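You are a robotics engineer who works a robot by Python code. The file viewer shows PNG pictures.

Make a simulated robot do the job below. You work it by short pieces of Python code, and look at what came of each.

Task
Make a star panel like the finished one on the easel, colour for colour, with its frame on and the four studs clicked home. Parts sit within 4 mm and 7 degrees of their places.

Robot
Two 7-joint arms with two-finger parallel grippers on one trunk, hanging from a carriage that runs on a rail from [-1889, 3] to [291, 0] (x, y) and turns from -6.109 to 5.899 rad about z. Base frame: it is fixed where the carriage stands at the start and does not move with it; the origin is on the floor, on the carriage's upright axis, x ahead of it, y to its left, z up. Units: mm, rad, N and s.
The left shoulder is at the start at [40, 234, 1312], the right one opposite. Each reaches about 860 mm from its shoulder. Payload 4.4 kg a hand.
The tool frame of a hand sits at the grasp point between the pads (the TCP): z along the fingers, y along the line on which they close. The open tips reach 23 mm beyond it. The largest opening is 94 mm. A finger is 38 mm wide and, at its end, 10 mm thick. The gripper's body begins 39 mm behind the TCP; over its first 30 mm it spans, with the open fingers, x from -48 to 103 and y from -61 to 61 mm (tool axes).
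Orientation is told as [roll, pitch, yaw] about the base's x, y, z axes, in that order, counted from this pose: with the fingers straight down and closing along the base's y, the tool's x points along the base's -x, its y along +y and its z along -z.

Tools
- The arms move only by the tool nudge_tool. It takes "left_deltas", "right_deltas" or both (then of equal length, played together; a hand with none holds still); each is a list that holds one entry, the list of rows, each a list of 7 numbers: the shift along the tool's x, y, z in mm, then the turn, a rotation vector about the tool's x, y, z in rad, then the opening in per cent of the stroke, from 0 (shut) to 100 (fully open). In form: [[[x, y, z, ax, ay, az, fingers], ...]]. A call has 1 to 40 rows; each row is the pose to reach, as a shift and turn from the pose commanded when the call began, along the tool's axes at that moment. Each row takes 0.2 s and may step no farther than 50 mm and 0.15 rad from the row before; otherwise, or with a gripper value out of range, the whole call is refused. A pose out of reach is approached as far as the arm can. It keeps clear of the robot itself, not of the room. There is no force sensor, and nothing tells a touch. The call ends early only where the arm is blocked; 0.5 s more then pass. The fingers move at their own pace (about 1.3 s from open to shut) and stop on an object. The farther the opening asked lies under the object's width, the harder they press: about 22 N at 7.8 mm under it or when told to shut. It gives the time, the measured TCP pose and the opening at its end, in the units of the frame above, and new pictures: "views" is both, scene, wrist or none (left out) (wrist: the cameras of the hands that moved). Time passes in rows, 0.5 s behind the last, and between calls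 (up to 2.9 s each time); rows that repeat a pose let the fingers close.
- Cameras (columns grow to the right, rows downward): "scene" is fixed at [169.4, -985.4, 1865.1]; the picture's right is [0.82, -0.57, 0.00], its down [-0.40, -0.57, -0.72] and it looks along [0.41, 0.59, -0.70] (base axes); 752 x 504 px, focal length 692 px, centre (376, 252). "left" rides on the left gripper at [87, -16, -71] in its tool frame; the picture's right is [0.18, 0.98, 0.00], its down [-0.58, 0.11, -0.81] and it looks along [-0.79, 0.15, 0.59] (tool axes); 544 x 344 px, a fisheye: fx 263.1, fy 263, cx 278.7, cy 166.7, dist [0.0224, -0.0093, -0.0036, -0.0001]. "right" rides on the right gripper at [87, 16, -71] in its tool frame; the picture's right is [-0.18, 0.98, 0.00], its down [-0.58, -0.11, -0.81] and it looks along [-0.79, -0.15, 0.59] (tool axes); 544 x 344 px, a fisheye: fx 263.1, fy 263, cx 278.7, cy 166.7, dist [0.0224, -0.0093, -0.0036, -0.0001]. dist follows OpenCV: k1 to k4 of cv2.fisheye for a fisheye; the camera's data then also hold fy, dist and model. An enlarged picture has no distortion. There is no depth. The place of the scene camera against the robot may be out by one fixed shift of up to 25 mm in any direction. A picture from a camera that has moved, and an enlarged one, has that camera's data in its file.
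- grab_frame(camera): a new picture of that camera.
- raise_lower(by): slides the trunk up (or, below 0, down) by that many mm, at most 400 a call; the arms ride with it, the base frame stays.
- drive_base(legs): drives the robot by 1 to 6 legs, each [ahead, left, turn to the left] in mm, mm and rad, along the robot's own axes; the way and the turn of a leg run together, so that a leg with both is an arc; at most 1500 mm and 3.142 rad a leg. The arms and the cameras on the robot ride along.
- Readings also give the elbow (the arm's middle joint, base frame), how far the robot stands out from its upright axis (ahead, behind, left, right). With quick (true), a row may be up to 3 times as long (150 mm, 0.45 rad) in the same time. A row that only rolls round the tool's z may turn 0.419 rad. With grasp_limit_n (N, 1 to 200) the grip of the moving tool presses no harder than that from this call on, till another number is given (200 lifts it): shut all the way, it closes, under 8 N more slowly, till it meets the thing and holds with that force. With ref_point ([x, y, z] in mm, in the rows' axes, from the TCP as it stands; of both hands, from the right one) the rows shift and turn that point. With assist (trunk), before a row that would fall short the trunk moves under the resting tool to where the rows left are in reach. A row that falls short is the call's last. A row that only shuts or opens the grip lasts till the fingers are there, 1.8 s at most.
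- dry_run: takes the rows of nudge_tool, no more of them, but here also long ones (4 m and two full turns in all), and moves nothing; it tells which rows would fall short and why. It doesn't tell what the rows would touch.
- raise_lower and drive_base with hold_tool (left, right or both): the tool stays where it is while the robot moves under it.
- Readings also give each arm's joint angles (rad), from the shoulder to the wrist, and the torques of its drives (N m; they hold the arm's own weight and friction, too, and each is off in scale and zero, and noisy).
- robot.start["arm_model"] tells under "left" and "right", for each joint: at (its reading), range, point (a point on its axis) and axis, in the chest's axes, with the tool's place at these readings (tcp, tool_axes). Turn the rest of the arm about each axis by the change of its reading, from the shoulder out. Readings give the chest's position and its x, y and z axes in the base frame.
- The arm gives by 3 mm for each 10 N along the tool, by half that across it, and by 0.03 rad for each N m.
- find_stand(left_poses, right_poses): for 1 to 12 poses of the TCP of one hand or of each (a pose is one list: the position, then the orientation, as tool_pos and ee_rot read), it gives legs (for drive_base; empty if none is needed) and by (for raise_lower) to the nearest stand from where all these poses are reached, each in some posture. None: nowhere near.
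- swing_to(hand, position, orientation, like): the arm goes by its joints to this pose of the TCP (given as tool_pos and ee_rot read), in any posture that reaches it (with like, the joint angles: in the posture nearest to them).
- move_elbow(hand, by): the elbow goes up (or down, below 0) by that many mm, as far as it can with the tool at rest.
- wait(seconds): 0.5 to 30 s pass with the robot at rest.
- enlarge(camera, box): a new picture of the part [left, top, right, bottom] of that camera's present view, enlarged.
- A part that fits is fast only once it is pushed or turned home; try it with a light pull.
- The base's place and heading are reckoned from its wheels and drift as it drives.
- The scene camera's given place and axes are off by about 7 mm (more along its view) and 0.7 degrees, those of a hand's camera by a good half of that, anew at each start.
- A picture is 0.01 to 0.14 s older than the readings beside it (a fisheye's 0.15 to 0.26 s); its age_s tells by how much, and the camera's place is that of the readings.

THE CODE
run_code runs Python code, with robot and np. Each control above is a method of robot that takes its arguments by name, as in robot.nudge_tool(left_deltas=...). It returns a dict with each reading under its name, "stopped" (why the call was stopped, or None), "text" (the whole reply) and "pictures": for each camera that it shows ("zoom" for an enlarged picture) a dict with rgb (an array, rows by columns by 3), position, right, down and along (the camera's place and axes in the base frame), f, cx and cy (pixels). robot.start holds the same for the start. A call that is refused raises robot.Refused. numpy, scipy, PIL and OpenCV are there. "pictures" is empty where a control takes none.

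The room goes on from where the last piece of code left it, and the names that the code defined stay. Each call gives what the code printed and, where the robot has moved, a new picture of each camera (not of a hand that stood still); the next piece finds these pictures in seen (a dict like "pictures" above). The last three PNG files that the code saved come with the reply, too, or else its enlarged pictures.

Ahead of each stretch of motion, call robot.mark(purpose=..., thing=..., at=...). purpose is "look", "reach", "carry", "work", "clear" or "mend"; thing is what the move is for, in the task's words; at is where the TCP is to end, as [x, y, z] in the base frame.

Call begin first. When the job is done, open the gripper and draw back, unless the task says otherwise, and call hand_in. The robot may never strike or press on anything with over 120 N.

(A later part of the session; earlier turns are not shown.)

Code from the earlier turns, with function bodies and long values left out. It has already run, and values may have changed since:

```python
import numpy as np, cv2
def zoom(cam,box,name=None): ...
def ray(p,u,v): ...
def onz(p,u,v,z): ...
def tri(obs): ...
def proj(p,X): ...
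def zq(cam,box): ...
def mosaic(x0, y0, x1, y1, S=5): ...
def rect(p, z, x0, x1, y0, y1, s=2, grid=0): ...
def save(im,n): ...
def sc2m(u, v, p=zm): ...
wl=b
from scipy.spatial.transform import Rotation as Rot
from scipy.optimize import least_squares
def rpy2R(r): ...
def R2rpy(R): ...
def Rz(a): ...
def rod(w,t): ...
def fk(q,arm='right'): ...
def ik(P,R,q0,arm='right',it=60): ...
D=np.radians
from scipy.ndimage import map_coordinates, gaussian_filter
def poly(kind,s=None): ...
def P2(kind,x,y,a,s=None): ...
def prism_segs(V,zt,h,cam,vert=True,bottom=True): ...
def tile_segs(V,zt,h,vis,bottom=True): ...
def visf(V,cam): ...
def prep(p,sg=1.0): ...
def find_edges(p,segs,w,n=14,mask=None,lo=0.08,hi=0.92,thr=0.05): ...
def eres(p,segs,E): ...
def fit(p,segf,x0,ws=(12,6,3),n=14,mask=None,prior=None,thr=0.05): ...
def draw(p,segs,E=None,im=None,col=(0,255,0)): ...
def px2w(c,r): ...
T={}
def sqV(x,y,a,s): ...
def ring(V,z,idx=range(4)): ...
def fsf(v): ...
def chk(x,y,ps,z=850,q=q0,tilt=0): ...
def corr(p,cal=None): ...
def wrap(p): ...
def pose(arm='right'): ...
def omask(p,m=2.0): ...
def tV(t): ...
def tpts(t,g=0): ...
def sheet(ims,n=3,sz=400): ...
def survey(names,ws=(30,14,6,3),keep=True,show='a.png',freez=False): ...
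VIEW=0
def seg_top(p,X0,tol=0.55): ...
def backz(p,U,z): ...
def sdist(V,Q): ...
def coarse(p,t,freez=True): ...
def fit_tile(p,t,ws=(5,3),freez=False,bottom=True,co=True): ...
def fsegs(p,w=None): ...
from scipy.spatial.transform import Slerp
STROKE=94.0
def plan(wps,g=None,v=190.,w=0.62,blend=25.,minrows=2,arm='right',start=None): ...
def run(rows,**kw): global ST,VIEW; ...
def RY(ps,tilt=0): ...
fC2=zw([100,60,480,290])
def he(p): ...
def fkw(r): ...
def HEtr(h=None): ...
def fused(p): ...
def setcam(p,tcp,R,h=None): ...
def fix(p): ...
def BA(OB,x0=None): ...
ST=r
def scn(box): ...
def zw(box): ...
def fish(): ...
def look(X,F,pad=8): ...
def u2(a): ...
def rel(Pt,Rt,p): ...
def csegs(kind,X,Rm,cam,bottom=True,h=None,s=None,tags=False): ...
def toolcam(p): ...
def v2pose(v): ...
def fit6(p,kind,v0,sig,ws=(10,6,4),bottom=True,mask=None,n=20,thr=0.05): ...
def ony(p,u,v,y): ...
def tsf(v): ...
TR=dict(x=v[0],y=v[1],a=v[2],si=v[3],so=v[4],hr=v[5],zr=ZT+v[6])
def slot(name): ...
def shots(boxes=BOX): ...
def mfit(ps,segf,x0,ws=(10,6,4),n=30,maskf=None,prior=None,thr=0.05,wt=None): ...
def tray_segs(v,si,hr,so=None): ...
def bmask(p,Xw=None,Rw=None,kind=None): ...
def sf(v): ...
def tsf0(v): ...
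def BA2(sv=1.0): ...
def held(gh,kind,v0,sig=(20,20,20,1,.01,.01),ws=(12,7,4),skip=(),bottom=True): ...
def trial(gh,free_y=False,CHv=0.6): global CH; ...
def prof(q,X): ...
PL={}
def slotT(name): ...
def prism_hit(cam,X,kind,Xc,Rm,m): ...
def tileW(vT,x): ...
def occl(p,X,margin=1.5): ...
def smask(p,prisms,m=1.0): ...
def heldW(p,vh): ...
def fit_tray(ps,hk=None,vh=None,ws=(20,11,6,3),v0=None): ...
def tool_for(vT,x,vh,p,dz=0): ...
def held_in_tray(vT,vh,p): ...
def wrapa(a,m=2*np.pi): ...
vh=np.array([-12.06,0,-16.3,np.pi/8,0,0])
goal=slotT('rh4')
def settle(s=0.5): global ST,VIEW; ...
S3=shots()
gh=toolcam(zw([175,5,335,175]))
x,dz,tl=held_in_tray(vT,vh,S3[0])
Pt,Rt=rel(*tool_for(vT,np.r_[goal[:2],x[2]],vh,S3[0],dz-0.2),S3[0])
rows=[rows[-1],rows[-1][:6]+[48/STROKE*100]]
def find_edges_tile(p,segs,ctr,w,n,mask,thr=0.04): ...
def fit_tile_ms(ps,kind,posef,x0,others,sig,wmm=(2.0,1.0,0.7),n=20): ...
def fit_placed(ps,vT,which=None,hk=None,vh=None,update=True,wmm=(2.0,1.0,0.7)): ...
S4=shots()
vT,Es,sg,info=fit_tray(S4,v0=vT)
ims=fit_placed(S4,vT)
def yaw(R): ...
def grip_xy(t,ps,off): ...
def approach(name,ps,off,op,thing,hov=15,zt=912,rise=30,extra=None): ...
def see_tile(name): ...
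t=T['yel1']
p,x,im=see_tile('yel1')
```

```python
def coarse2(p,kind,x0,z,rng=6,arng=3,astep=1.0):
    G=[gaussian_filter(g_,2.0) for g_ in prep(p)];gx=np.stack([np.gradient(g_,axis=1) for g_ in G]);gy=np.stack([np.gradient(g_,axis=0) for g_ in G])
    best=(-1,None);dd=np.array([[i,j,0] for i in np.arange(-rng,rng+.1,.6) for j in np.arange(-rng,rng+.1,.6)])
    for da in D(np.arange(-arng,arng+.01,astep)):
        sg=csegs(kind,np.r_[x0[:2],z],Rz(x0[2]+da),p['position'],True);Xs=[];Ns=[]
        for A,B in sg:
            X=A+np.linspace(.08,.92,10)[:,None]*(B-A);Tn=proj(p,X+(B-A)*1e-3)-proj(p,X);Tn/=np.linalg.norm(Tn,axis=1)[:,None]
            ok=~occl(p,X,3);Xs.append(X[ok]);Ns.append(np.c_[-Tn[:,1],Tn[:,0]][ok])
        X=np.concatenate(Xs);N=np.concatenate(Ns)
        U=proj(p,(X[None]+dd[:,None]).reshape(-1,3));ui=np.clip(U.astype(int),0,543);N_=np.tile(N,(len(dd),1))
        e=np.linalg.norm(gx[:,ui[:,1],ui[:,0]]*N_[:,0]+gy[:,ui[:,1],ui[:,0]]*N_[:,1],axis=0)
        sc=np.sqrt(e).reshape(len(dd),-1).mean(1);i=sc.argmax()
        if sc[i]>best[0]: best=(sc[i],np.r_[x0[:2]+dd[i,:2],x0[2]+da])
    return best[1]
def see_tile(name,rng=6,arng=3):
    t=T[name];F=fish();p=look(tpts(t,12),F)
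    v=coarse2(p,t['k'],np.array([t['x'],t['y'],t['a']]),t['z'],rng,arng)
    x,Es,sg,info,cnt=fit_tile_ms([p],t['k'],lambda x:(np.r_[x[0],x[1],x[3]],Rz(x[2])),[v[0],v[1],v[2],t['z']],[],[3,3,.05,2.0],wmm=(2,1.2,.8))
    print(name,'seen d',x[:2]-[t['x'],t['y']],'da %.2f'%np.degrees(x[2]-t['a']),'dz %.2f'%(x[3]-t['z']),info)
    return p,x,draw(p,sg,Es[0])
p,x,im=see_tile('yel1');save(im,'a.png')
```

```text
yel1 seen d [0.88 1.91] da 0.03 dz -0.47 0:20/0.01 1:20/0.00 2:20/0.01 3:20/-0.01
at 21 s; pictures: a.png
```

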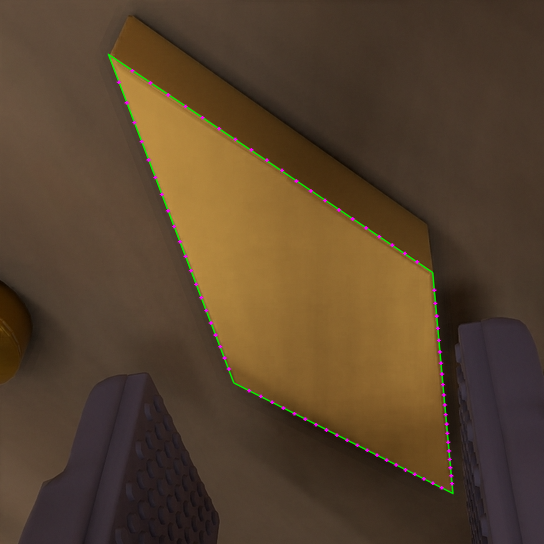

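```python
def grasp(p,x,ps,off,depth=6.5,wexp=37.4):
    xy=x[:2]+off*u2(ps);Pt,Rt=rel(np.r_[xy,x[3]+22.8-depth],RY(ps),p)
    rows=plan([(Pt,Rt)],g=ST['right_gripper_width'],v=70,minrows=3);rows.append(rows[-1][:6]+[0])
    run(rows)
    assert abs(ST['right_gripper_width']-wexp)<2.2,'grip width'
def see_held(kind,v0,sig=(3,.08,1.5,.002,.002,.008),box=None,skipy=True,rng=3):
    v0=np.array(v0,float);F=toolcam(fish());V=poly(kind);X,Rm=v2pose(v0)
    Q=np.r_[np.c_[V*1.1,np.zeros(len(V))],np.c_[V*1.1,np.full(len(V),-16.)]]@Rm.T+X;U=proj(F,Q)
    b=np.clip(np.r_[U.min(0)-8,U.max(0)+8],0,[544,344,544,344]).round().astype(int);p=toolcam(zw(b));cam=p['position']
    S,tg=csegs(kind,X,Rm,cam,False,tags=True)
    keep=[i for i,(A,B) in enumerate(S) if not(skipy and min(A[1],B[1])>12 and abs(A[1]-B[1])<3)]
    def sf(v):
        S=csegs(kind,*v2pose(v),cam,False);return [S[i] for i in keep]
    def mk(X_,u): return occl(p,X_+(cam-X_)*0.012,-0.3)[0]
    v=v0.copy();sc=p['f']/((X-cam)@p['along'])
    for w in (rng,1.5,0.9,0.7):
        E=find_edges_tile(p,sf(v),v[:3],max(2.5,round(w*sc)),24,mk)
        v=least_squares(lambda v:np.r_[eres(p,sf(v),E)/sc/0.15,(v-v0)/np.array(sig)*2],v,loss='soft_l1' if w>1 else 'cauchy',f_scale=max(1,w*1.5),x_scale='jac').x
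    res=eres(p,sf(v),E)/sc;k=np.array([e[0] for e in E])
    print('held',v[:3],np.degrees(v[3:]),' '.join('%d:%d/%.2f'%(keep[i],(k==i).sum(),np.median(res[k==i])) for i in range(len(keep)) if (k==i).any()))
    return v,draw(p,csegs(kind,*v2pose(v),cam,True),E,im=np.clip(p['rgb']*1.3,0,255).astype(np.uint8))
def carry(goal,vh,thing,dz=21,zt=915,rise=36,y_to=None,via=None):
    v0=np.array([TR['x'],TR['y'],TR['zr'],TR['a'],0,0]);Pt,Rt=tool_for(v0,goal,vh,None,dz);P,R=pose()
    robot.mark(purpose="carry",thing=thing,at=[float(Pt[0]),float(Pt[1]),float(Pt[2]-dz)])
    sl=Slerp([0,1],Rot.from_matrix([R,Rt]));d=Pt[:2]-P[:2];L=np.linalg.norm(d);e=d/L
    w=[(P+[0,0,rise],R),(np.r_[P[:2]+e*35,zt],sl(35/L).as_matrix())]+(via or [])+[(np.r_[Pt[:2]-e*25,max(zt-5,Pt[2]+10)],sl(1-25/L).as_matrix()),(Pt,Rt)]
    rows=plan(w,g=0,blend=22)
    dr=robot.dry_run(right_deltas=[rows])['text']
    if 'every row is in reach' not in dr: print(dr);raise RuntimeError('reach')
    run(rows);settle()
def measure(kind,vh,goal,which=None,ws=(20,11,6,3),update=True,v0=None):
    ps=shots();vT,Es,sg,info=fit_tray(ps,kind,vh,ws=ws,v0=v0);print('tray',vT[:3],np.degrees(vT[3:]),info)
    ims=fit_placed(ps,vT,which,kind,vh,update) if which!=[] else [p['rgb'].copy() for p in ps]
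    for p,E,im in zip(ps,Es,ims):
        draw(p,sg,E,im=im,col=(255,255,0))
        if kind: draw(p,csegs(kind,*heldW(p,vh),p['position']),im=im,col=(0,255,255))
    if kind:
        x,dz,tl=held_in_tray(vT,vh,ps[0]);print('held err',x[:2]-goal[:2],'%.2f deg'%np.degrees(wrapa(x[2]-goal[2])),'height %.2f'%dz,'tilt',tl)
    return ps,vT,sheet(ims,3,500)
grasp(p,x,x[2]-np.pi/8,13)
vh,im=see_held('rh',[-13,0,-16.3,np.pi/8,0,0]);save(im,'a.png')
goal=slotT('rh3')
carry(goal+np.r_[1.5*u2(D(90)),0],vh,'yellow rhombus tile')
vh,im=see_held('rh',vh,rng=1.5)
ps,vT,im=measure('rh',vh,goal);save(im,'b.png')
```

```text
rows 5 stopped None tcp [703.0, -118.0, 860.4] rot [ 0.06 -0.23 67.61] w 37.7 q [0.485, 1.033, -1.21, 2.08, 0.817, -1.311, 0.309] chest z 1311.7
held [-13.61  -0.   -16.55] [22.5   0.01 -0.05] 1:24/0.01 2:24/-0.01 3:24/-0.01
rows 14 stopped None tcp [601.6, -466.8, 888.1] rot [  0.11   0.   136.65] w 37.7 q [0.105, 1.808, -1.515, 2.058, 0.581, -0.295, -0.922] chest z 1311.7
settled 26.8 [601.5, -466.7, 888.3] [  0.11   0.11 136.65] 37.7 [0.106, 1.808, -1.515, 2.059, 0.579, -0.297, -0.92]
held [-13.51   0.   -16.74] [22.5   0.01 -0.04] 1:24/0.02 2:24/-0.01 3:24/0.01
tray [ 661.22 -495.22  844.98] [ 1.98 -0.06 -0.  ] 0:29/0.1 1:31/-0.0 4:31/-0.2 5:26/0.0 8:20/-0.0 9:31/-0.1
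  rh4 off slot [-1.08 -0.03] -0.15 deg | moved [-0.48  0.11] 0:24/0.13 1:23/0.09 2:20/0.12 3:19/0.05 
held err [-0.46  0.77] -0.27 deg height 18.78 tilt [ 0.06 -0.1 ]
at 27 s; pictures: scene, right, a.png, b.png
```

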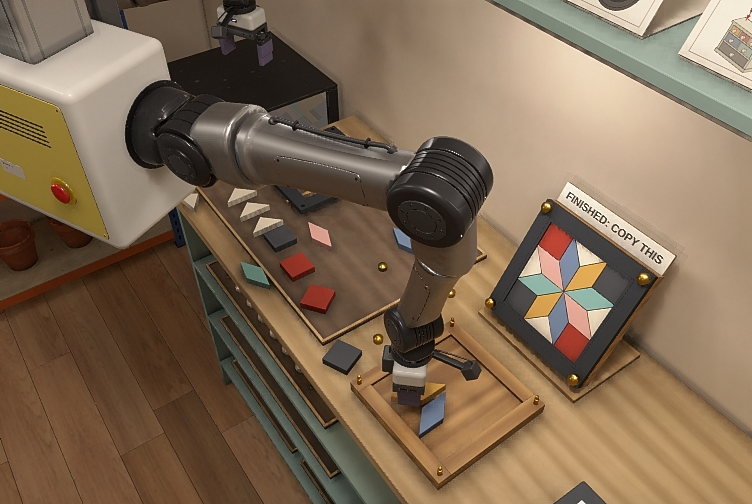

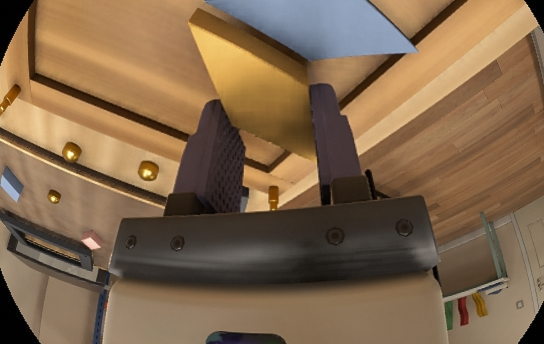

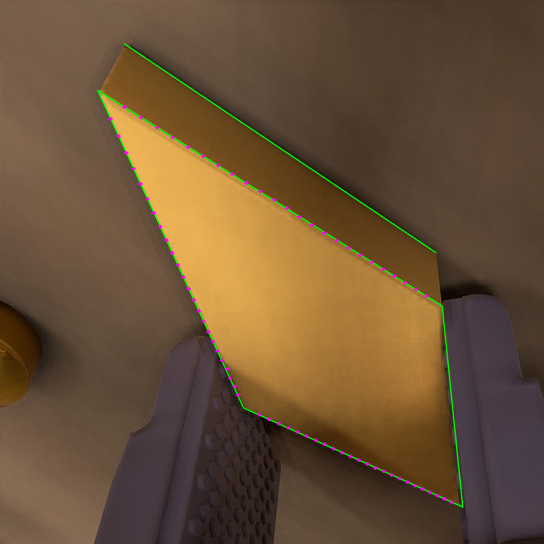

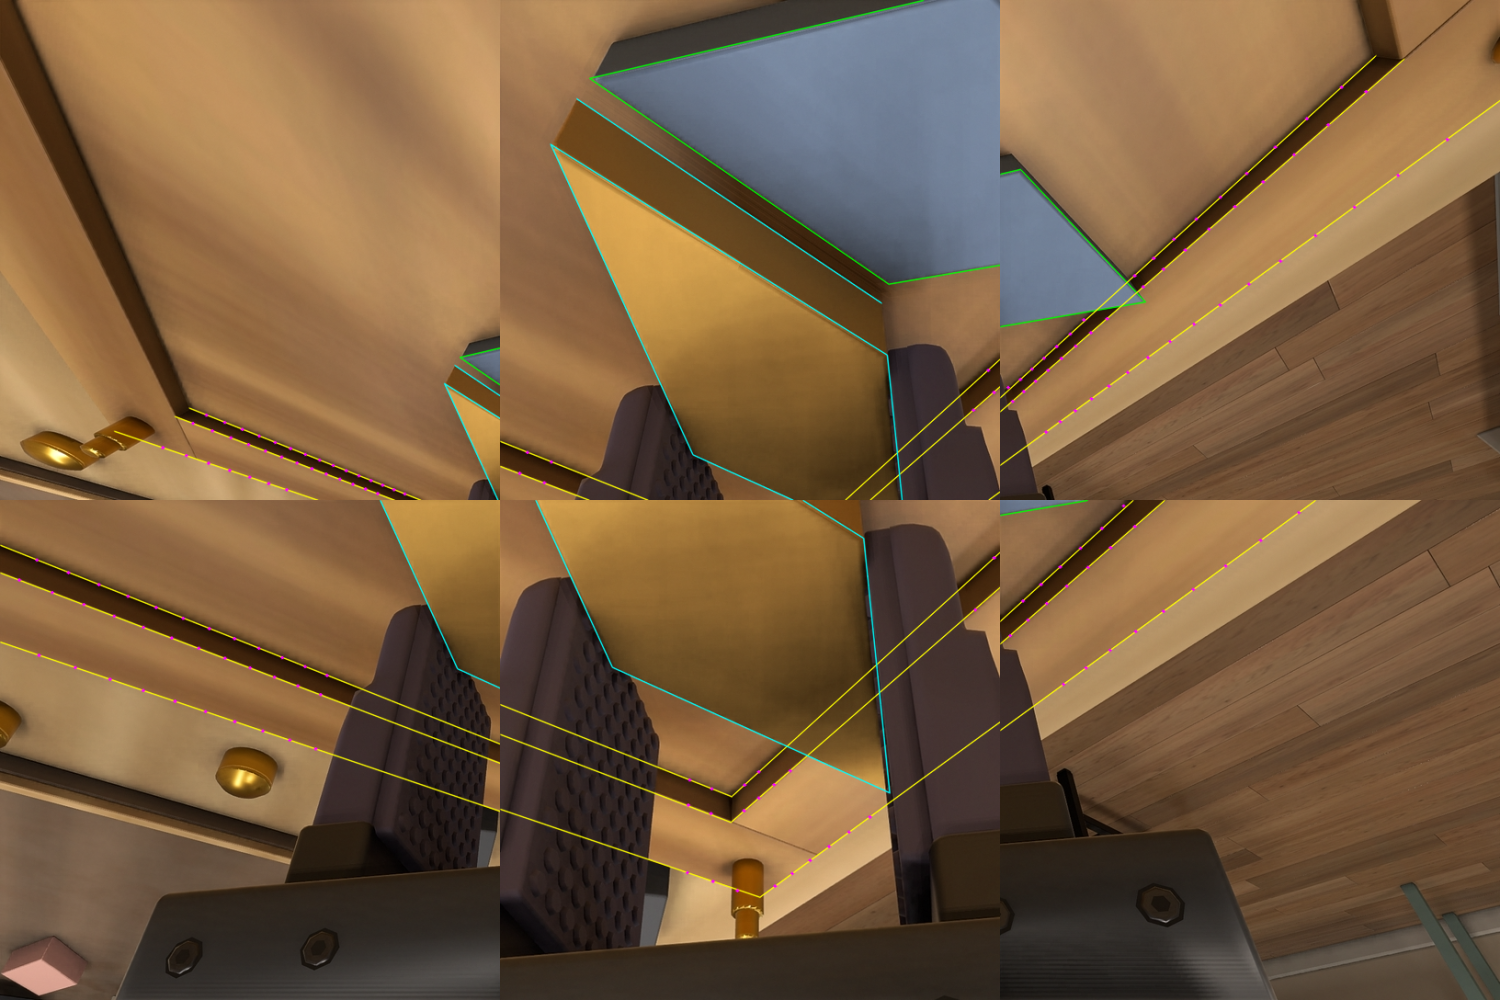

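```python
def find_edges(p,segs,w,n=14,mask=None,lo=0.08,hi=0.92,thr=0.05):
    G=prep(p);Hh,Ww=G[0].shape;out=[];ts=np.arange(-w,w+.01,0.5)
    for k,(A,B) in enumerate(segs):
        fr=np.linspace(lo,hi,n);X=A+fr[:,None]*(B-A);dep=(X-p['position'])@p['along']
        if dep.max()<10: continue
        U=proj(p,X);Tn=proj(p,X+(B-A)*1e-3)-U;Tn/=np.linalg.norm(Tn,axis=1)[:,None];N=np.c_[-Tn[:,1],Tn[:,0]]
        for j in range(n):
            u=U[j]
            if dep[j]<10 or not(w+3<u[0]<Ww-w-3 and w+3<u[1]<Hh-w-3): continue
            if mask is not None and mask(X[j],u): continue
            pts=u[None,None]+ts[:,None,None]*N[j]+np.array([-2,-1,0,1,2.])[None,:,None]*Tn[j]
            pr=np.stack([map_coordinates(g_,[pts[...,1]-.5,pts[...,0]-.5],order=1).mean(1) for g_ in G],1)
            gr=np.linalg.norm(pr[2:]-pr[:-2],axis=1);gw=gr*(1-0.5*(ts[1:-1]/w)**2);i=gw.argmax()
            if i==0 or i==len(gr)-1 or gr[i]<thr: continue
            den=gr[i-1]-2*gr[i]+gr[i+1];d=np.clip(0.5*(gr[i-1]-gr[i+1])/den,-1,1) if den<0 else 0
            out.append((k,fr[j],u+(ts[i+1]+0.5*d)*N[j],N[j],gr[i]))
    return out
def draw(p,segs,E=None,im=None,col=(0,255,0)):
    im=p['rgb'].copy() if im is None else im
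    for A,B in segs:
        X=A+np.linspace(0,1,24)[:,None]*(B-A);X=X[(X-p['position'])@p['along']>10]
        if len(X)<2: continue
        U=np.clip(proj(p,X)-.5,-2e4,2e4);cv2.polylines(im,[np.round(U*16).astype(np.int32)],False,col,1,cv2.LINE_AA,4)
    for e in E or []: cv2.circle(im,tuple(int(c_) for c_ in np.round((e[2]-.5)*16)),20,(255,0,255),-1,cv2.LINE_AA,4)
    return im
import inspect
def mfit(ps,segf,x0,ws=(10,6,4),n=40,maskf=None,prior=None,thr=0.05):
    x=np.array(x0,float)
    for w in ws:
        sg=segf(x);Es=[find_edges(p,sg,max(3,round(w*min(1,p['f']/600))),n,maskf(p) if maskf else None,thr=thr,lo=0.03,hi=0.97) for p in ps]
        def f(x):
            sg=segf(x);return np.concatenate([eres(p,sg,E) for p,E in zip(ps,Es)]+[prior(x) if prior else []])
        r=least_squares(f,x,loss='cauchy',f_scale=max(0.6,w/6),x_scale='jac');x=r.x
    sg=segf(x);k=np.concatenate([[e[0] for e in E] for E in Es]);res=np.concatenate([eres(p,sg,E) for p,E in zip(ps,Es)])
    info=' '.join('%d:%d/%.1f'%(i,(k==i).sum(),np.median(res[k==i])) for i in range(len(sg)) if (k==i).any())
    return x,Es,info
ps,vT,im=measure('rh',vh,goal,v0=vT,ws=(10,6,3));save(im,'b.png')
```

```text
tray [ 660.97 -494.98  844.71] [ 1.93 -0.01 -0.02] 0:38/0.2 1:37/0.1 2:2/0.1 3:19/-0.2 4:41/-0.1 5:31/0.1 6:2/1.1 7:21/1.9 8:29/-0.0 9:42/-0.2 11:10/-0.5
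  rh4 off slot [-0.94 -0.27] -0.16 deg | moved [ 0.14 -0.25] 0:24/0.04 1:23/0.04 2:20/0.07 3:19/0.03 
held err [-0.22  0.51] -0.22 deg height 19.05 tilt [ 0.11 -0.1 ]
at 27 s; pictures: b.png
```

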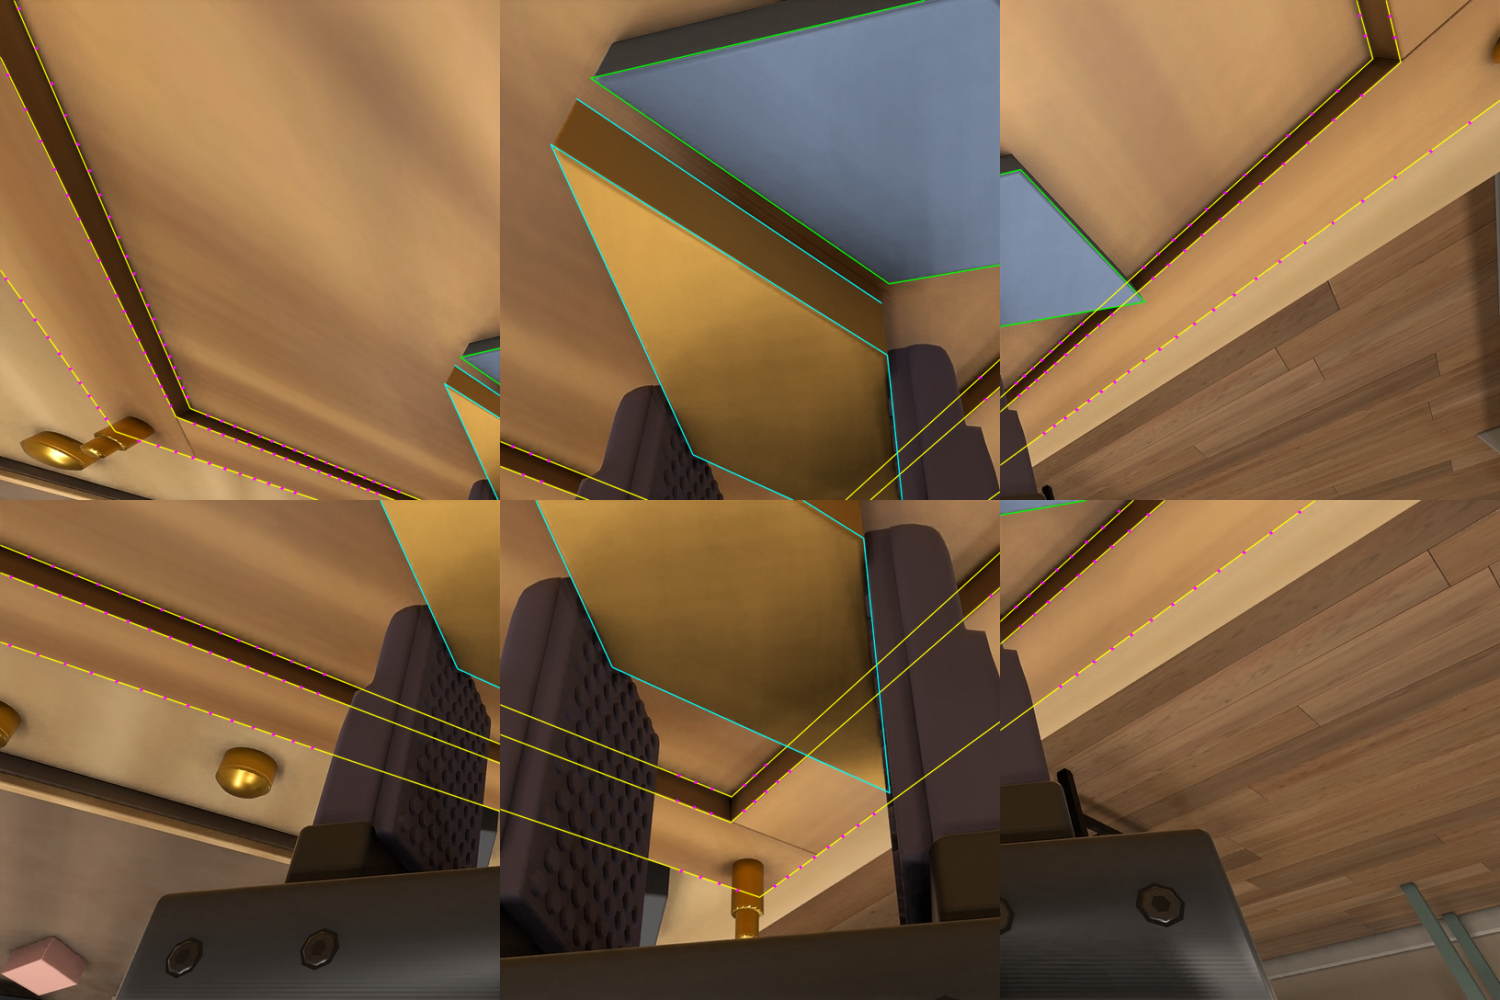

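```python
ALL=['rh%d'%i for i in range(8)]+['sq%d'%i for i in range(4)]+['tr%d'%i for i in range(4)]
def edges_of(k,x):
    V=P2(k,*x);e=np.roll(V,-1,0)-V;nr=np.c_[e[:,1],-e[:,0]];return V,np.roll(V,-1,0),nr/np.linalg.norm(nr,axis=1)[:,None]
def near_pose(n,x):
    s=slotT(n);return np.r_[x[:2],s[2]+wrapa(x[2]-s[2],{'rh':np.pi,'sq':np.pi/2,'tr':2*np.pi}[n[:2]])]
PAIRS=[]
for i,m in enumerate(ALL):
    A,B,N=edges_of(m[:2],slotT(m))
    for ei in range(len(A)):
        mid=(A[ei]+B[ei])/2
        if abs(mid).max()>93: PAIRS.append((m,ei,None,np.round(N[ei])))
        for n in ALL[i+1:]:
            A2,B2,N2=edges_of(n[:2],slotT(n))
            for ej in range(len(A2)):
                if np.linalg.norm((A2[ej]+B2[ej])/2-mid)<3: PAIRS.append((m,ei,n,ej))
def gaps(X):
    Ed={n:edges_of(n[:2],x) for n,x in X.items()};out=[]
    for m,ei,n,ej in PAIRS:
        A,B,N=Ed[m]
        if n is None: out.append([TR['si']/2-A[ei]@ej,TR['si']/2-B[ei]@ej])
        else: A2,B2,_=Ed[n];out.append([(A2[ej]-A[ei])@N[ei],(B2[ej]-A[ei])@N[ei]])
    return np.array(out)
def layout(verbose=True):
    free=[n for n in ALL if n not in PL];fixd={n:near_pose(n,x) for n,(k,x) in PL.items()}
    act=np.array([(m in free) or (n in free) for m,ei,n,ej in PAIRS]);x0=np.array([slotT(n) for n in free])
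    def full(v): return {**fixd,**dict(zip(free,x0+v.reshape(-1,3)*[1,1,.02]))}
    r=least_squares(lambda v:np.r_[np.exp(-(gaps(full(v))[act].ravel()-1)/0.7),0.3*v],np.zeros(x0.size))
    X=full(r.x);G=gaps(X)
    if verbose: print('min gap of free slots %.2f'%G[act].min(),{n:round(float(min(G[i].min() for i,pp in enumerate(PAIRS) if n in(pp[0],pp[2]))),2) for n in free})
    return X
def goal_for(n,g):
    X=layout()[n];s=slotT(n);print(n,'aim off slot',X[:2]-s[:2],np.degrees(X[2]-s[2]).round(2))
    return np.r_[X[:2],g[2]+wrapa(X[2]-g[2],{'rh':np.pi,'sq':np.pi/2,'tr':2*np.pi}[n[:2]])]
def step_to(vT,goal,vh,p,dz,v=45,straight=False,then_open=None,dzmid=None):
    Pt,Rt=rel(*tool_for(vT,goal,vh,p,dz),p);w=[(Pt,Rt)]
    if dzmid is not None: w=[rel(*tool_for(vT,goal,vh,p,dzmid),p)]+w
    rows=plan(w,g=0,v=v,minrows=2,blend=1)
    if then_open: rows.append(rows[-1][:6]+[then_open/STROKE*100])
    run(rows)
print(len(PAIRS),gaps({n:slotT(n) for n in ALL}).min(1))
goal=goal_for('rh3',goal)
step_to(vT,goal+np.r_[0.5*u2(D(90)),0],vh,ps[0],1.3);settle()
ps,vT,im=measure('rh',vh,goal);save(im,'b.png')
```

```text
36 [1.06 1.06 1.06 1.06 1.06 1.06 1.06 1.06 1.06 1.06 1.06 1.06 1.06 1.06 1.06 1.06 1.06 1.06 1.06 1.06 1.06 1.06 1.06 1.06 1.21 1.21 1.21 1.21 1.21
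 1.21 1.21 1.21 1.22 1.22 1.22 1.22]
min gap of free slots 0.95 {'rh0': 1.11, 'rh1': 1.11, 'rh2': 1.08, 'rh3': 1.07, 'rh5': 1.1, 'rh6': 1.11, 'rh7': 1.11, 'sq0': 1.12, 'sq1': 1.11, 'sq2': 0.97, 'sq3': 1.11, 'tr0': 1.03, 'tr1': 1.0, 'tr2': 0.95, 'tr3': 1.05}
rh3 aim off slot [ 0.5  -0.15] -0.14
rows 5 stopped None tcp [603.0, -466.6, 872.3] rot [  0.11   0.06 137.17] w 37.7 q [0.105, 1.765, -1.518, 2.016, 0.565, -0.297, -0.916] chest z 1311.7
settled 28.6 [602.9, -466.3, 872.4] [  0.11   0.06 137.17] 37.7 [0.105, 1.765, -1.518, 2.018, 0.565, -0.297, -0.916]
tray [ 660.69 -493.86  844.65] [ 1.97  0.   -0.04] 0:28/0.2 1:38/0.1 2:3/-0.1 3:14/-0.2 4:31/-0.2 5:32/0.1 6:3/0.3 7:17/1.5 8:19/-0.0 9:36/-0.2 11:6/-0.6
  rh4 off slot [-0.84 -0.23] -0.08 deg | moved [0.1  0.04] 1:36/-0.03 2:23/-0.01 3:25/-0.01 
held err [ 0.64 -0.62] 0.38 deg height 2.70 tilt [ 0.13 -0.06]
at 29 s; pictures: scene, right, b.png
```

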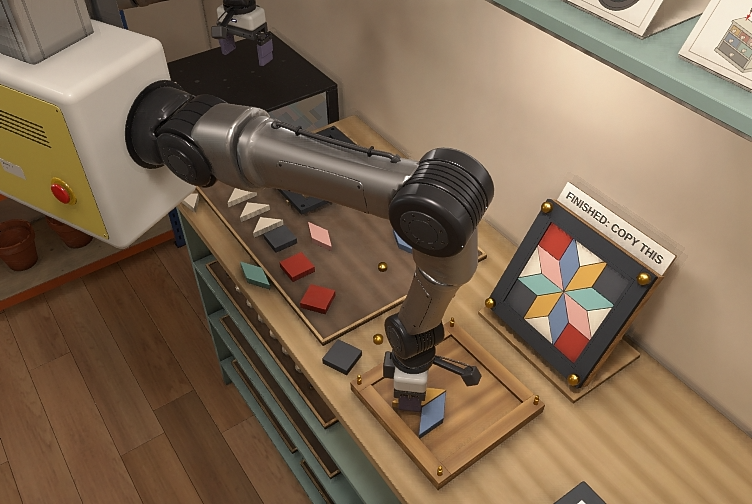

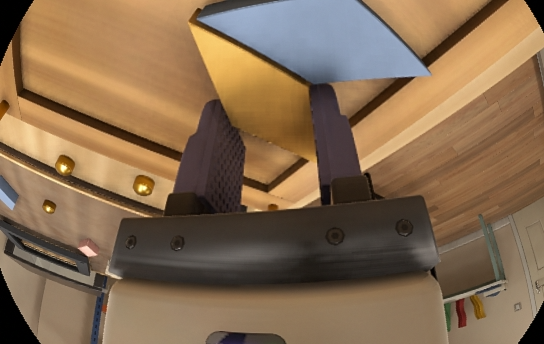

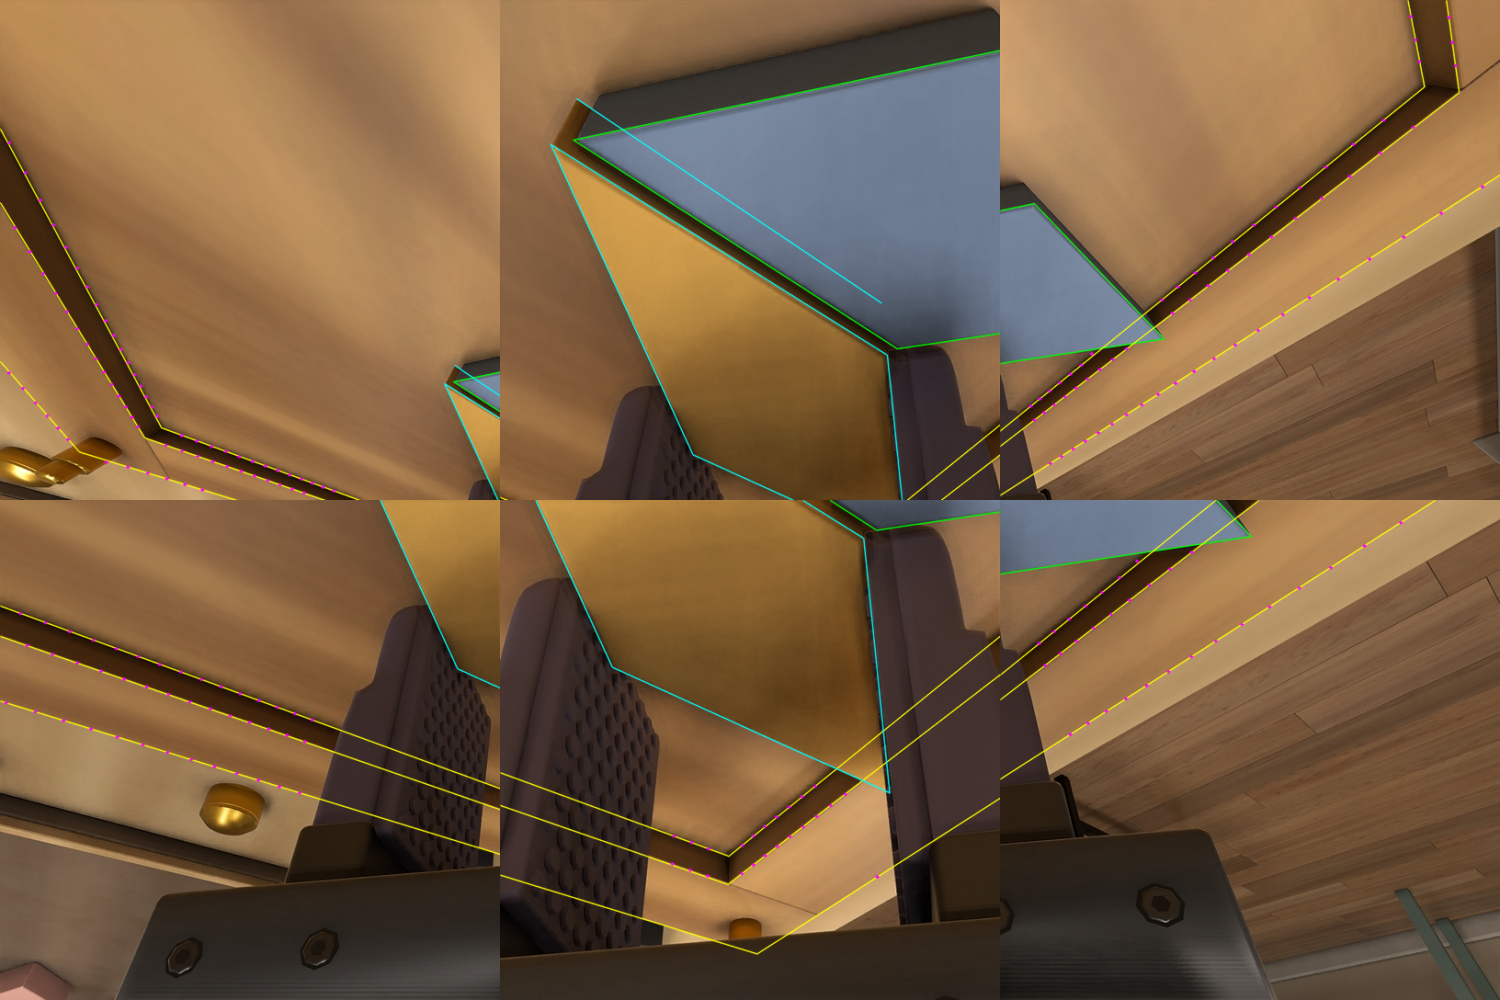

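```python
step_to(vT,goal,vh,ps[0],0.4);settle()
ps,vT,im=measure('rh',vh,goal,v0=vT);save(im,'b.png')
```

```text
rows 2 stopped None tcp [603.0, -466.8, 870.9] rot [ -0.46   0.   136.65] w 37.7 q [0.12, 1.759, -1.538, 2.012, 0.539, -0.29, -0.887] chest z 1311.8
settled 29.8 [603.2, -466.6, 870.8] [ -0.46   0.   136.65] 37.7 [0.12, 1.759, -1.538, 2.012, 0.538, -0.29, -0.887]
tray [ 661.98 -494.18  846.28] [ 1.93 -0.04 -0.09] 0:27/0.2 1:36/0.0 2:2/-0.1 3:13/-0.2 4:31/-0.1 5:30/0.1 6:2/0.3 7:16/1.4 8:18/-0.1 9:34/-0.2 11:6/-0.7
  rh4 off slot [-0.86 -0.26] -0.09 deg | moved [-0.02 -0.03] 1:42/-0.04 2:23/-0.02 3:26/-0.01 
held err [-0.28 -0.21] -0.14 deg height 0.32 tilt [-0.37  0.06]
at 30 s; pictures: scene, b.png
```

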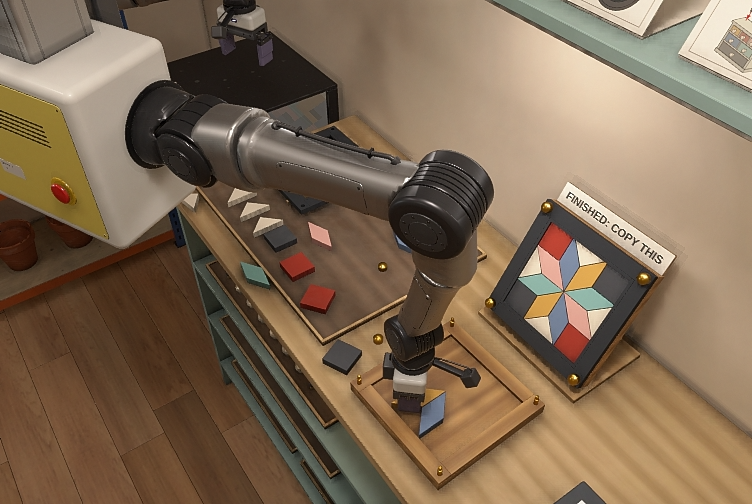

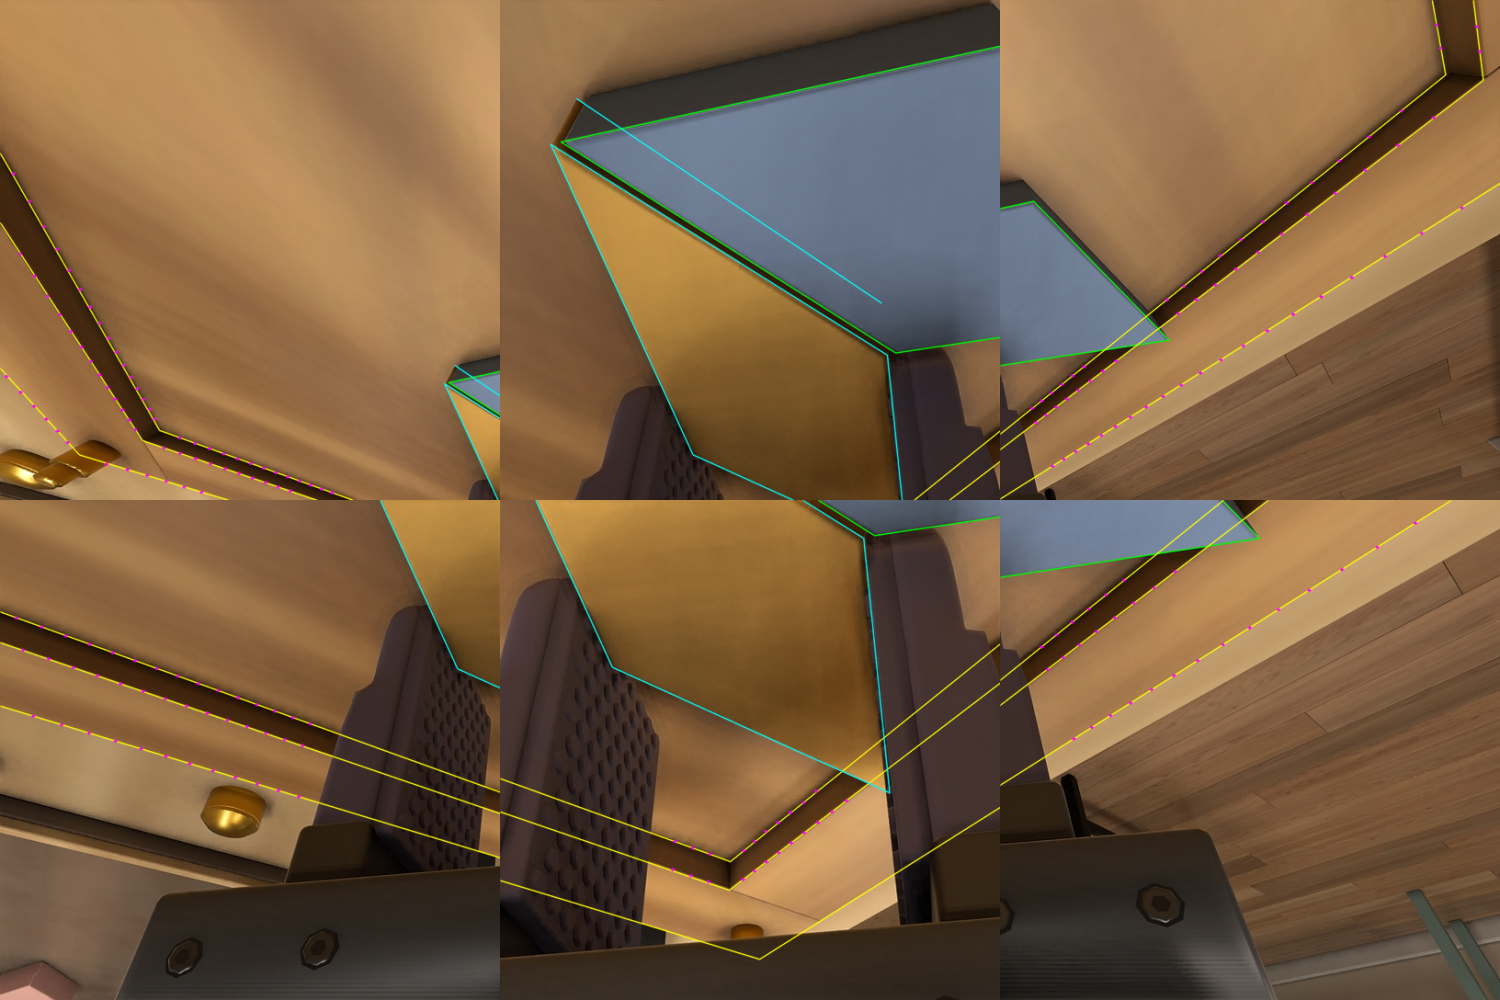

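```python
def release(n,vT,vh,p,op,thing):
    x,dz,tl=held_in_tray(vT,vh,p);robot.mark(purpose="clear",thing=thing,at=list(ST['right_tool_pos']))
    run([[0,0,0,0,0,0,op/STROKE*100]]);PL[n]=(n[:2],x)
    ps,vT,im=measure(None,None,None,v0=vT,ws=(12,6,3));return ps,vT,im
ps,vT,im=release('rh3',vT,vh,ps[0],48,'yellow rhombus tile');save(im,'b.png')
t=T['teal1'];approach('teal1',t['a']-np.pi/8,13,48,'teal rhombus tile')
p,x,im=see_tile('teal1');save(im,'a.png')
```

```text
rows 1 stopped None tcp [603.2, -466.6, 870.8] rot [ -0.46   0.   136.65] w 47.7 q [0.12, 1.759, -1.538, 2.012, 0.538, -0.29, -0.887] chest z 1311.7
tray [ 662.01 -494.17  846.27] [ 1.93 -0.04 -0.12] 0:30/0.2 1:33/0.1 2:2/-0.0 3:13/-0.3 4:34/-0.1 5:28/0.1 6:2/0.3 7:16/1.5 8:16/-0.1 9:32/-0.3 11:6/-0.5
  rh4 off slot [-0.87 -0.28] -0.13 deg | moved [-0.01 -0.02] 0:27/0.02 1:42/-0.01 2:23/0.01 3:26/0.01 
  rh3 off slot [ 0.31 -0.25] -0.47 deg | moved [0.09 0.11] 0:32/0.58 1:28/0.05 2:59/0.02 3:29/0.04 
rows 16 stopped None tcp [920.2, -121.3, 880.2] rot [ 0.11  0.4  67.67] w 47.7 q [0.693, 0.836, -0.958, 1.422, 1.044, -1.401, -0.284] chest z 1310.6
settled 34.8 [920.2, -121.5, 880.2] [ 0.06  0.23 67.67] 47.7 [0.691, 0.836, -0.958, 1.424, 1.044, -1.4, -0.286]
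teal1 seen d [-1.27  1.56] da 0.03 dz 0.10 0:20/-0.00 1:20/0.02 2:20/-0.00 3:20/0.00
at 35 s; pictures: scene, right, b.png, a.png
```

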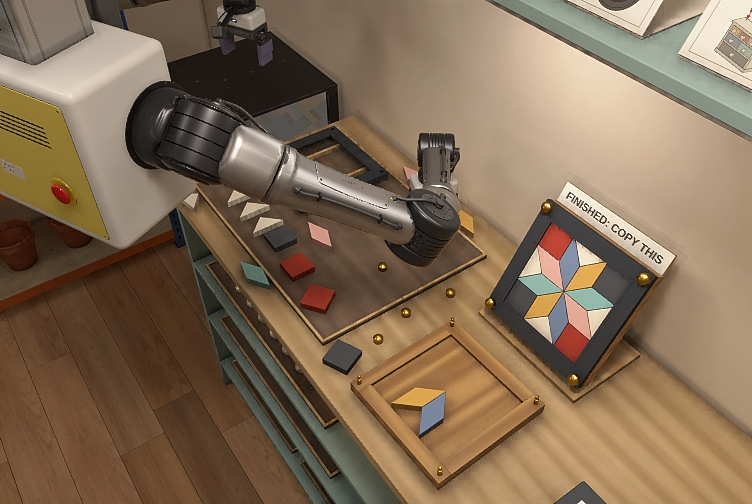

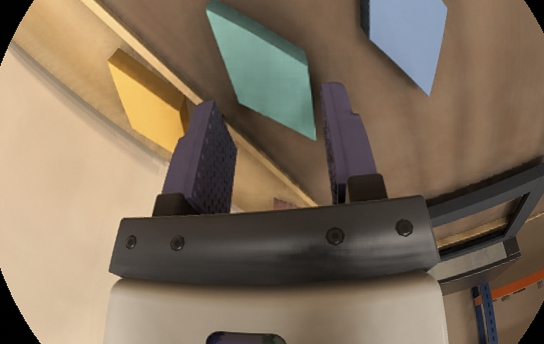

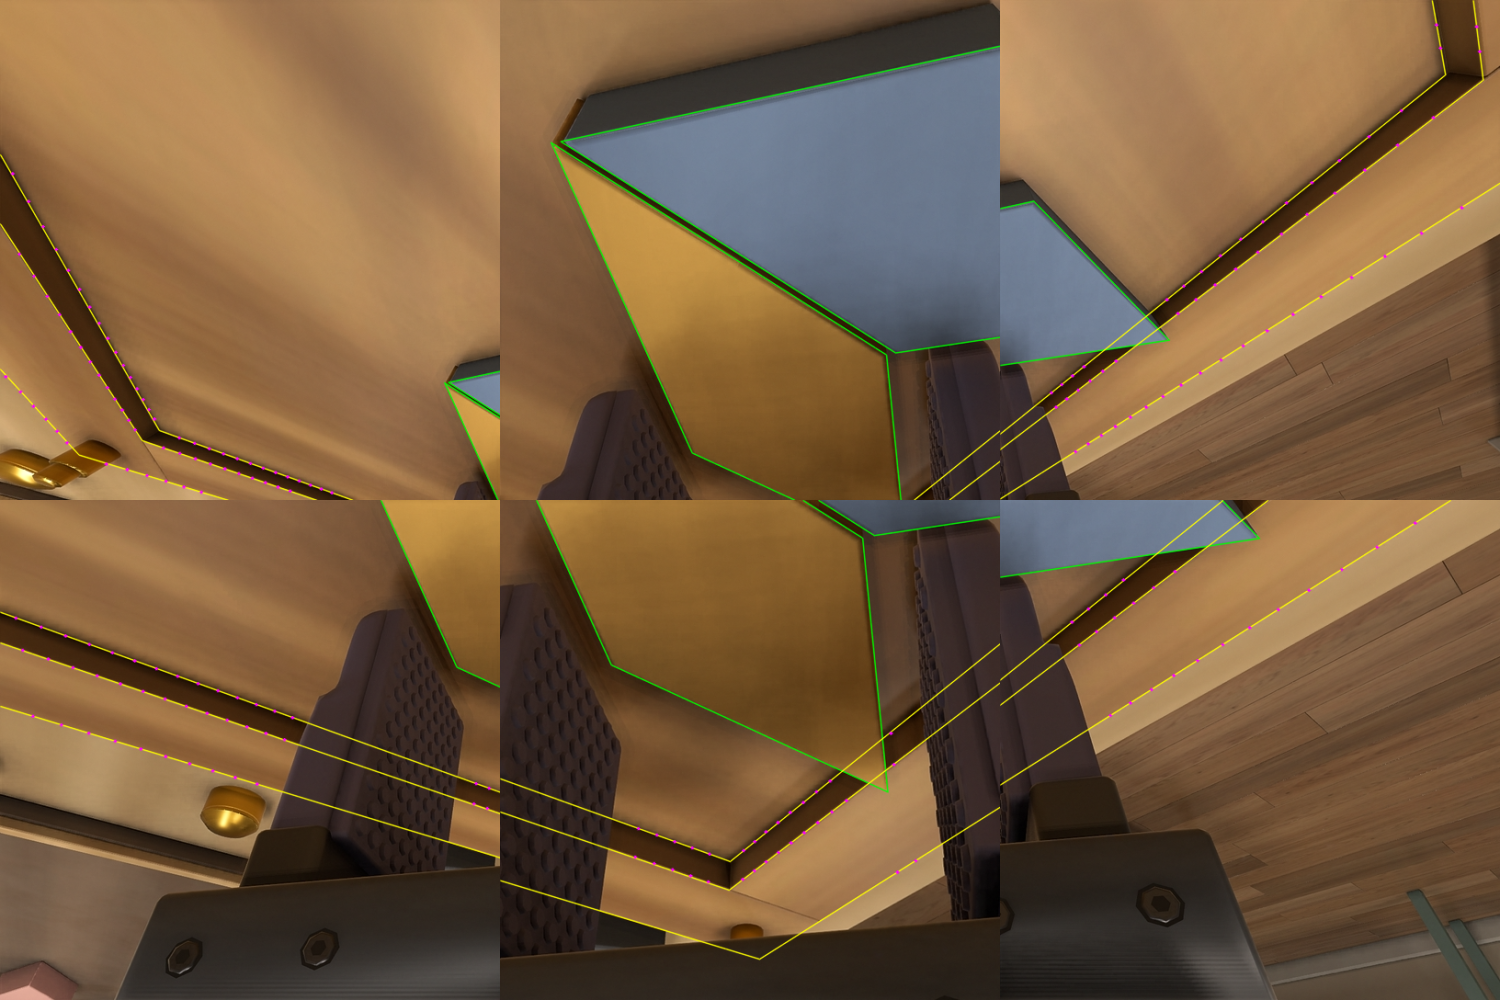

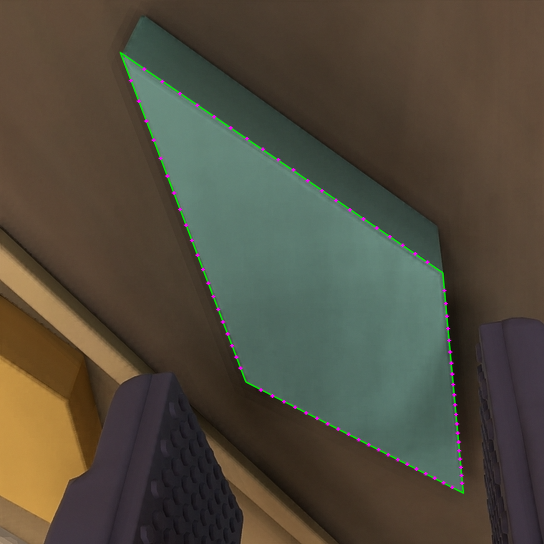

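```python
pT,xT=p,x
e1=zw([0,20,200,220]);e2=zw([380,170,544,344]);e3=zw([60,170,220,344])
ZTB=T['yelW']['z']-15.9
im1=draw(e1,[(np.array([xx,-300,ZTB]),np.array([xx,100,ZTB])) for xx in (1030,1040,1050,1060)]+tile_segs(tV(T['yelW']),T['yelW']['z'],15,None,False))
save(sheet([im1,e2['rgb'],e3['rgb']],3,600),'a.png')
q=scn([380,110,500,250]);save(q['rgb'],'b.png');qS=q
for n in ('pinkW','yelW'): print(T[n])
```

```text
{'k': 'rh', 'x': np.float64(1001.8756174788581), 'y': np.float64(44.19325309930374), 'a': np.float64(1.5321750778148957), 'z': np.float64(834.9574328419699), 'mat': 0, 'sx': np.float64(1001.6949464983902), 'sy': np.float64(47.74721470987722), 'sa': np.float64(1.5359697289514362), 'sz': 830.5}
{'k': 'rh', 'x': np.float64(997.3638545924208), 'y': np.float64(-150.1619445646895), 'a': np.float64(1.2955114553167157), 'z': np.float64(834.9574328419699), 'mat': 0, 'sx': np.float64(998.3070669081577), 'sy': np.float64(-142.49599101069782), 'sa': np.float64(1.297891187163425), 'sz': 830.5}
at 35 s; pictures: a.png, b.png
```

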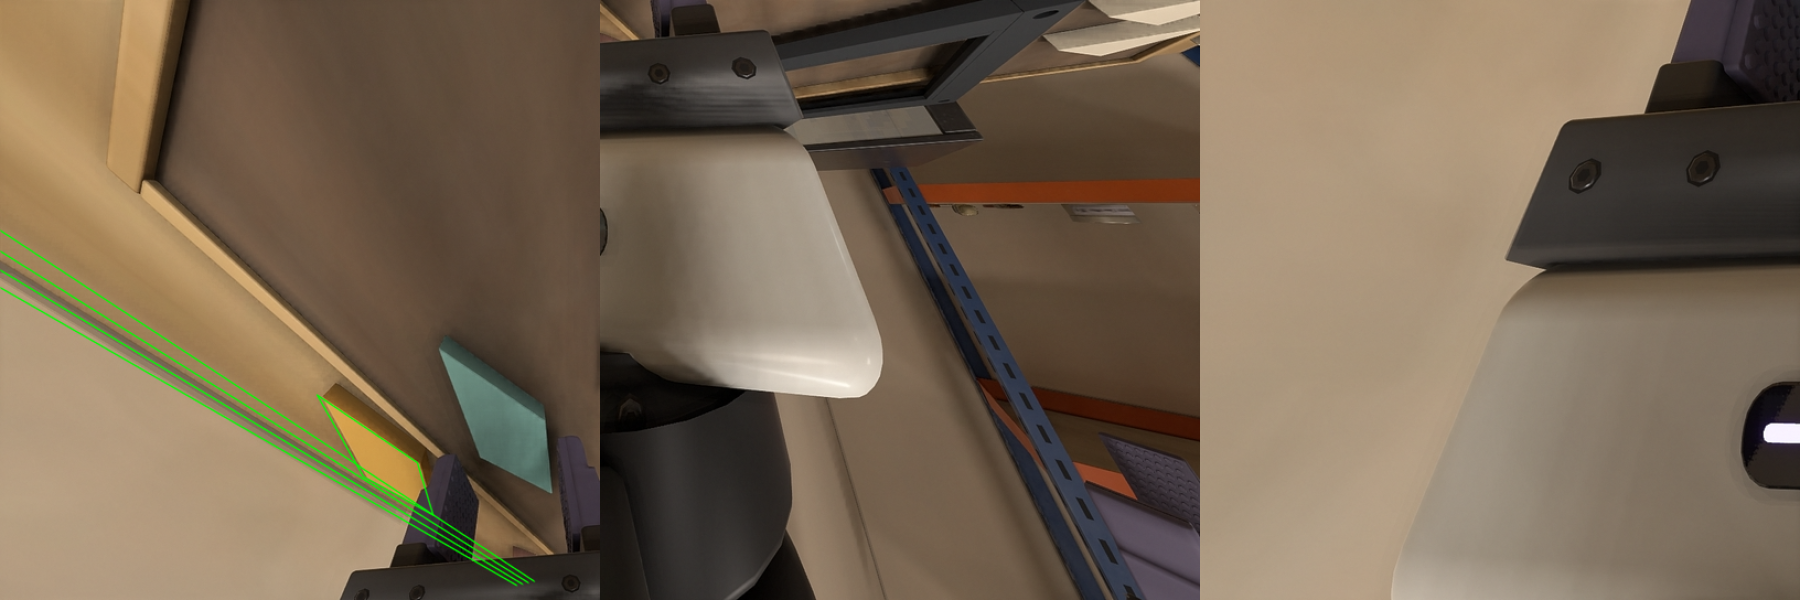

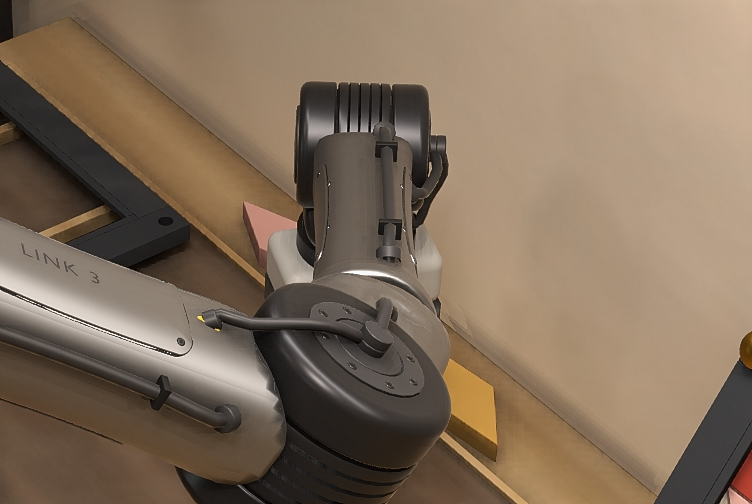

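```python
s_=544/600
for uv in [(830-600,410),(884-600,595)]:
    o1,d1=ray(e2,uv[0]*s_,uv[1]*s_);o2,d2=ray(wl,450,252)
    t_=np.linalg.solve(np.c_[d1[:2],-d2[:2]],(o2-o1)[:2]);print(np.degrees(np.arctan2(d1[1],d1[0])),'corner',o1+d1*t_[0])
def onx(p,u,v,x):
    o,d=ray(p,u,v);return o+d*(x-o[0])/d[0]
h2,h3=toolcam(e2),toolcam(e3)
for xx in (-26,-28,-30):
    print(xx,'rail corners',onx(h3,(1562-1200)*s_,122*s_,xx),onx(h3,(1506-1200)*s_,259*s_,xx),onx(h2,(770-600)*s_,31*s_,xx),onx(h2,(803-600)*s_,119*s_,xx),'body',onx(h2,(880-600)*s_,370*s_,xx),onx(h3,(1392-1200)*s_,580*s_,xx))
print('rack',onx(toolcam(fC2),*proj(toolcam(fC2),np.array([-10,70,50.]))[0],-10))
save(np.clip(fC2['rgb']*1.5,0,255).astype(np.uint8),'a.png')
```

```text
83.6618100088459 corner [1041.16 1347.95 1434.43]
83.63342265846244 corner [1042.19 1350.18 1698.53]
-26 rail corners [-26.   -46.97  40.  ] [-26.   -46.39  58.83] [-26.    47.26  40.36] [-26.    46.7   58.99] body [-26.    43.85  88.58] [-26.   -43.6   86.94]
-28 rail corners [-28.   -44.84  41.02] [-28.   -44.29  59.25] [-28.    46.34  41.37] [-28.   45.8  59.4] body [-28.    43.05  88.04] [-28.   -41.59  86.45]
-30 rail corners [-30.   -42.72  42.04] [-30.   -42.18  59.66] [-30.    45.43  42.38] [-30.    44.9   59.81] body [-30.    42.24  87.5 ] [-30.   -39.57  85.96]
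rack [-10.  70.  50.]
at 35 s; pictures: a.png
```

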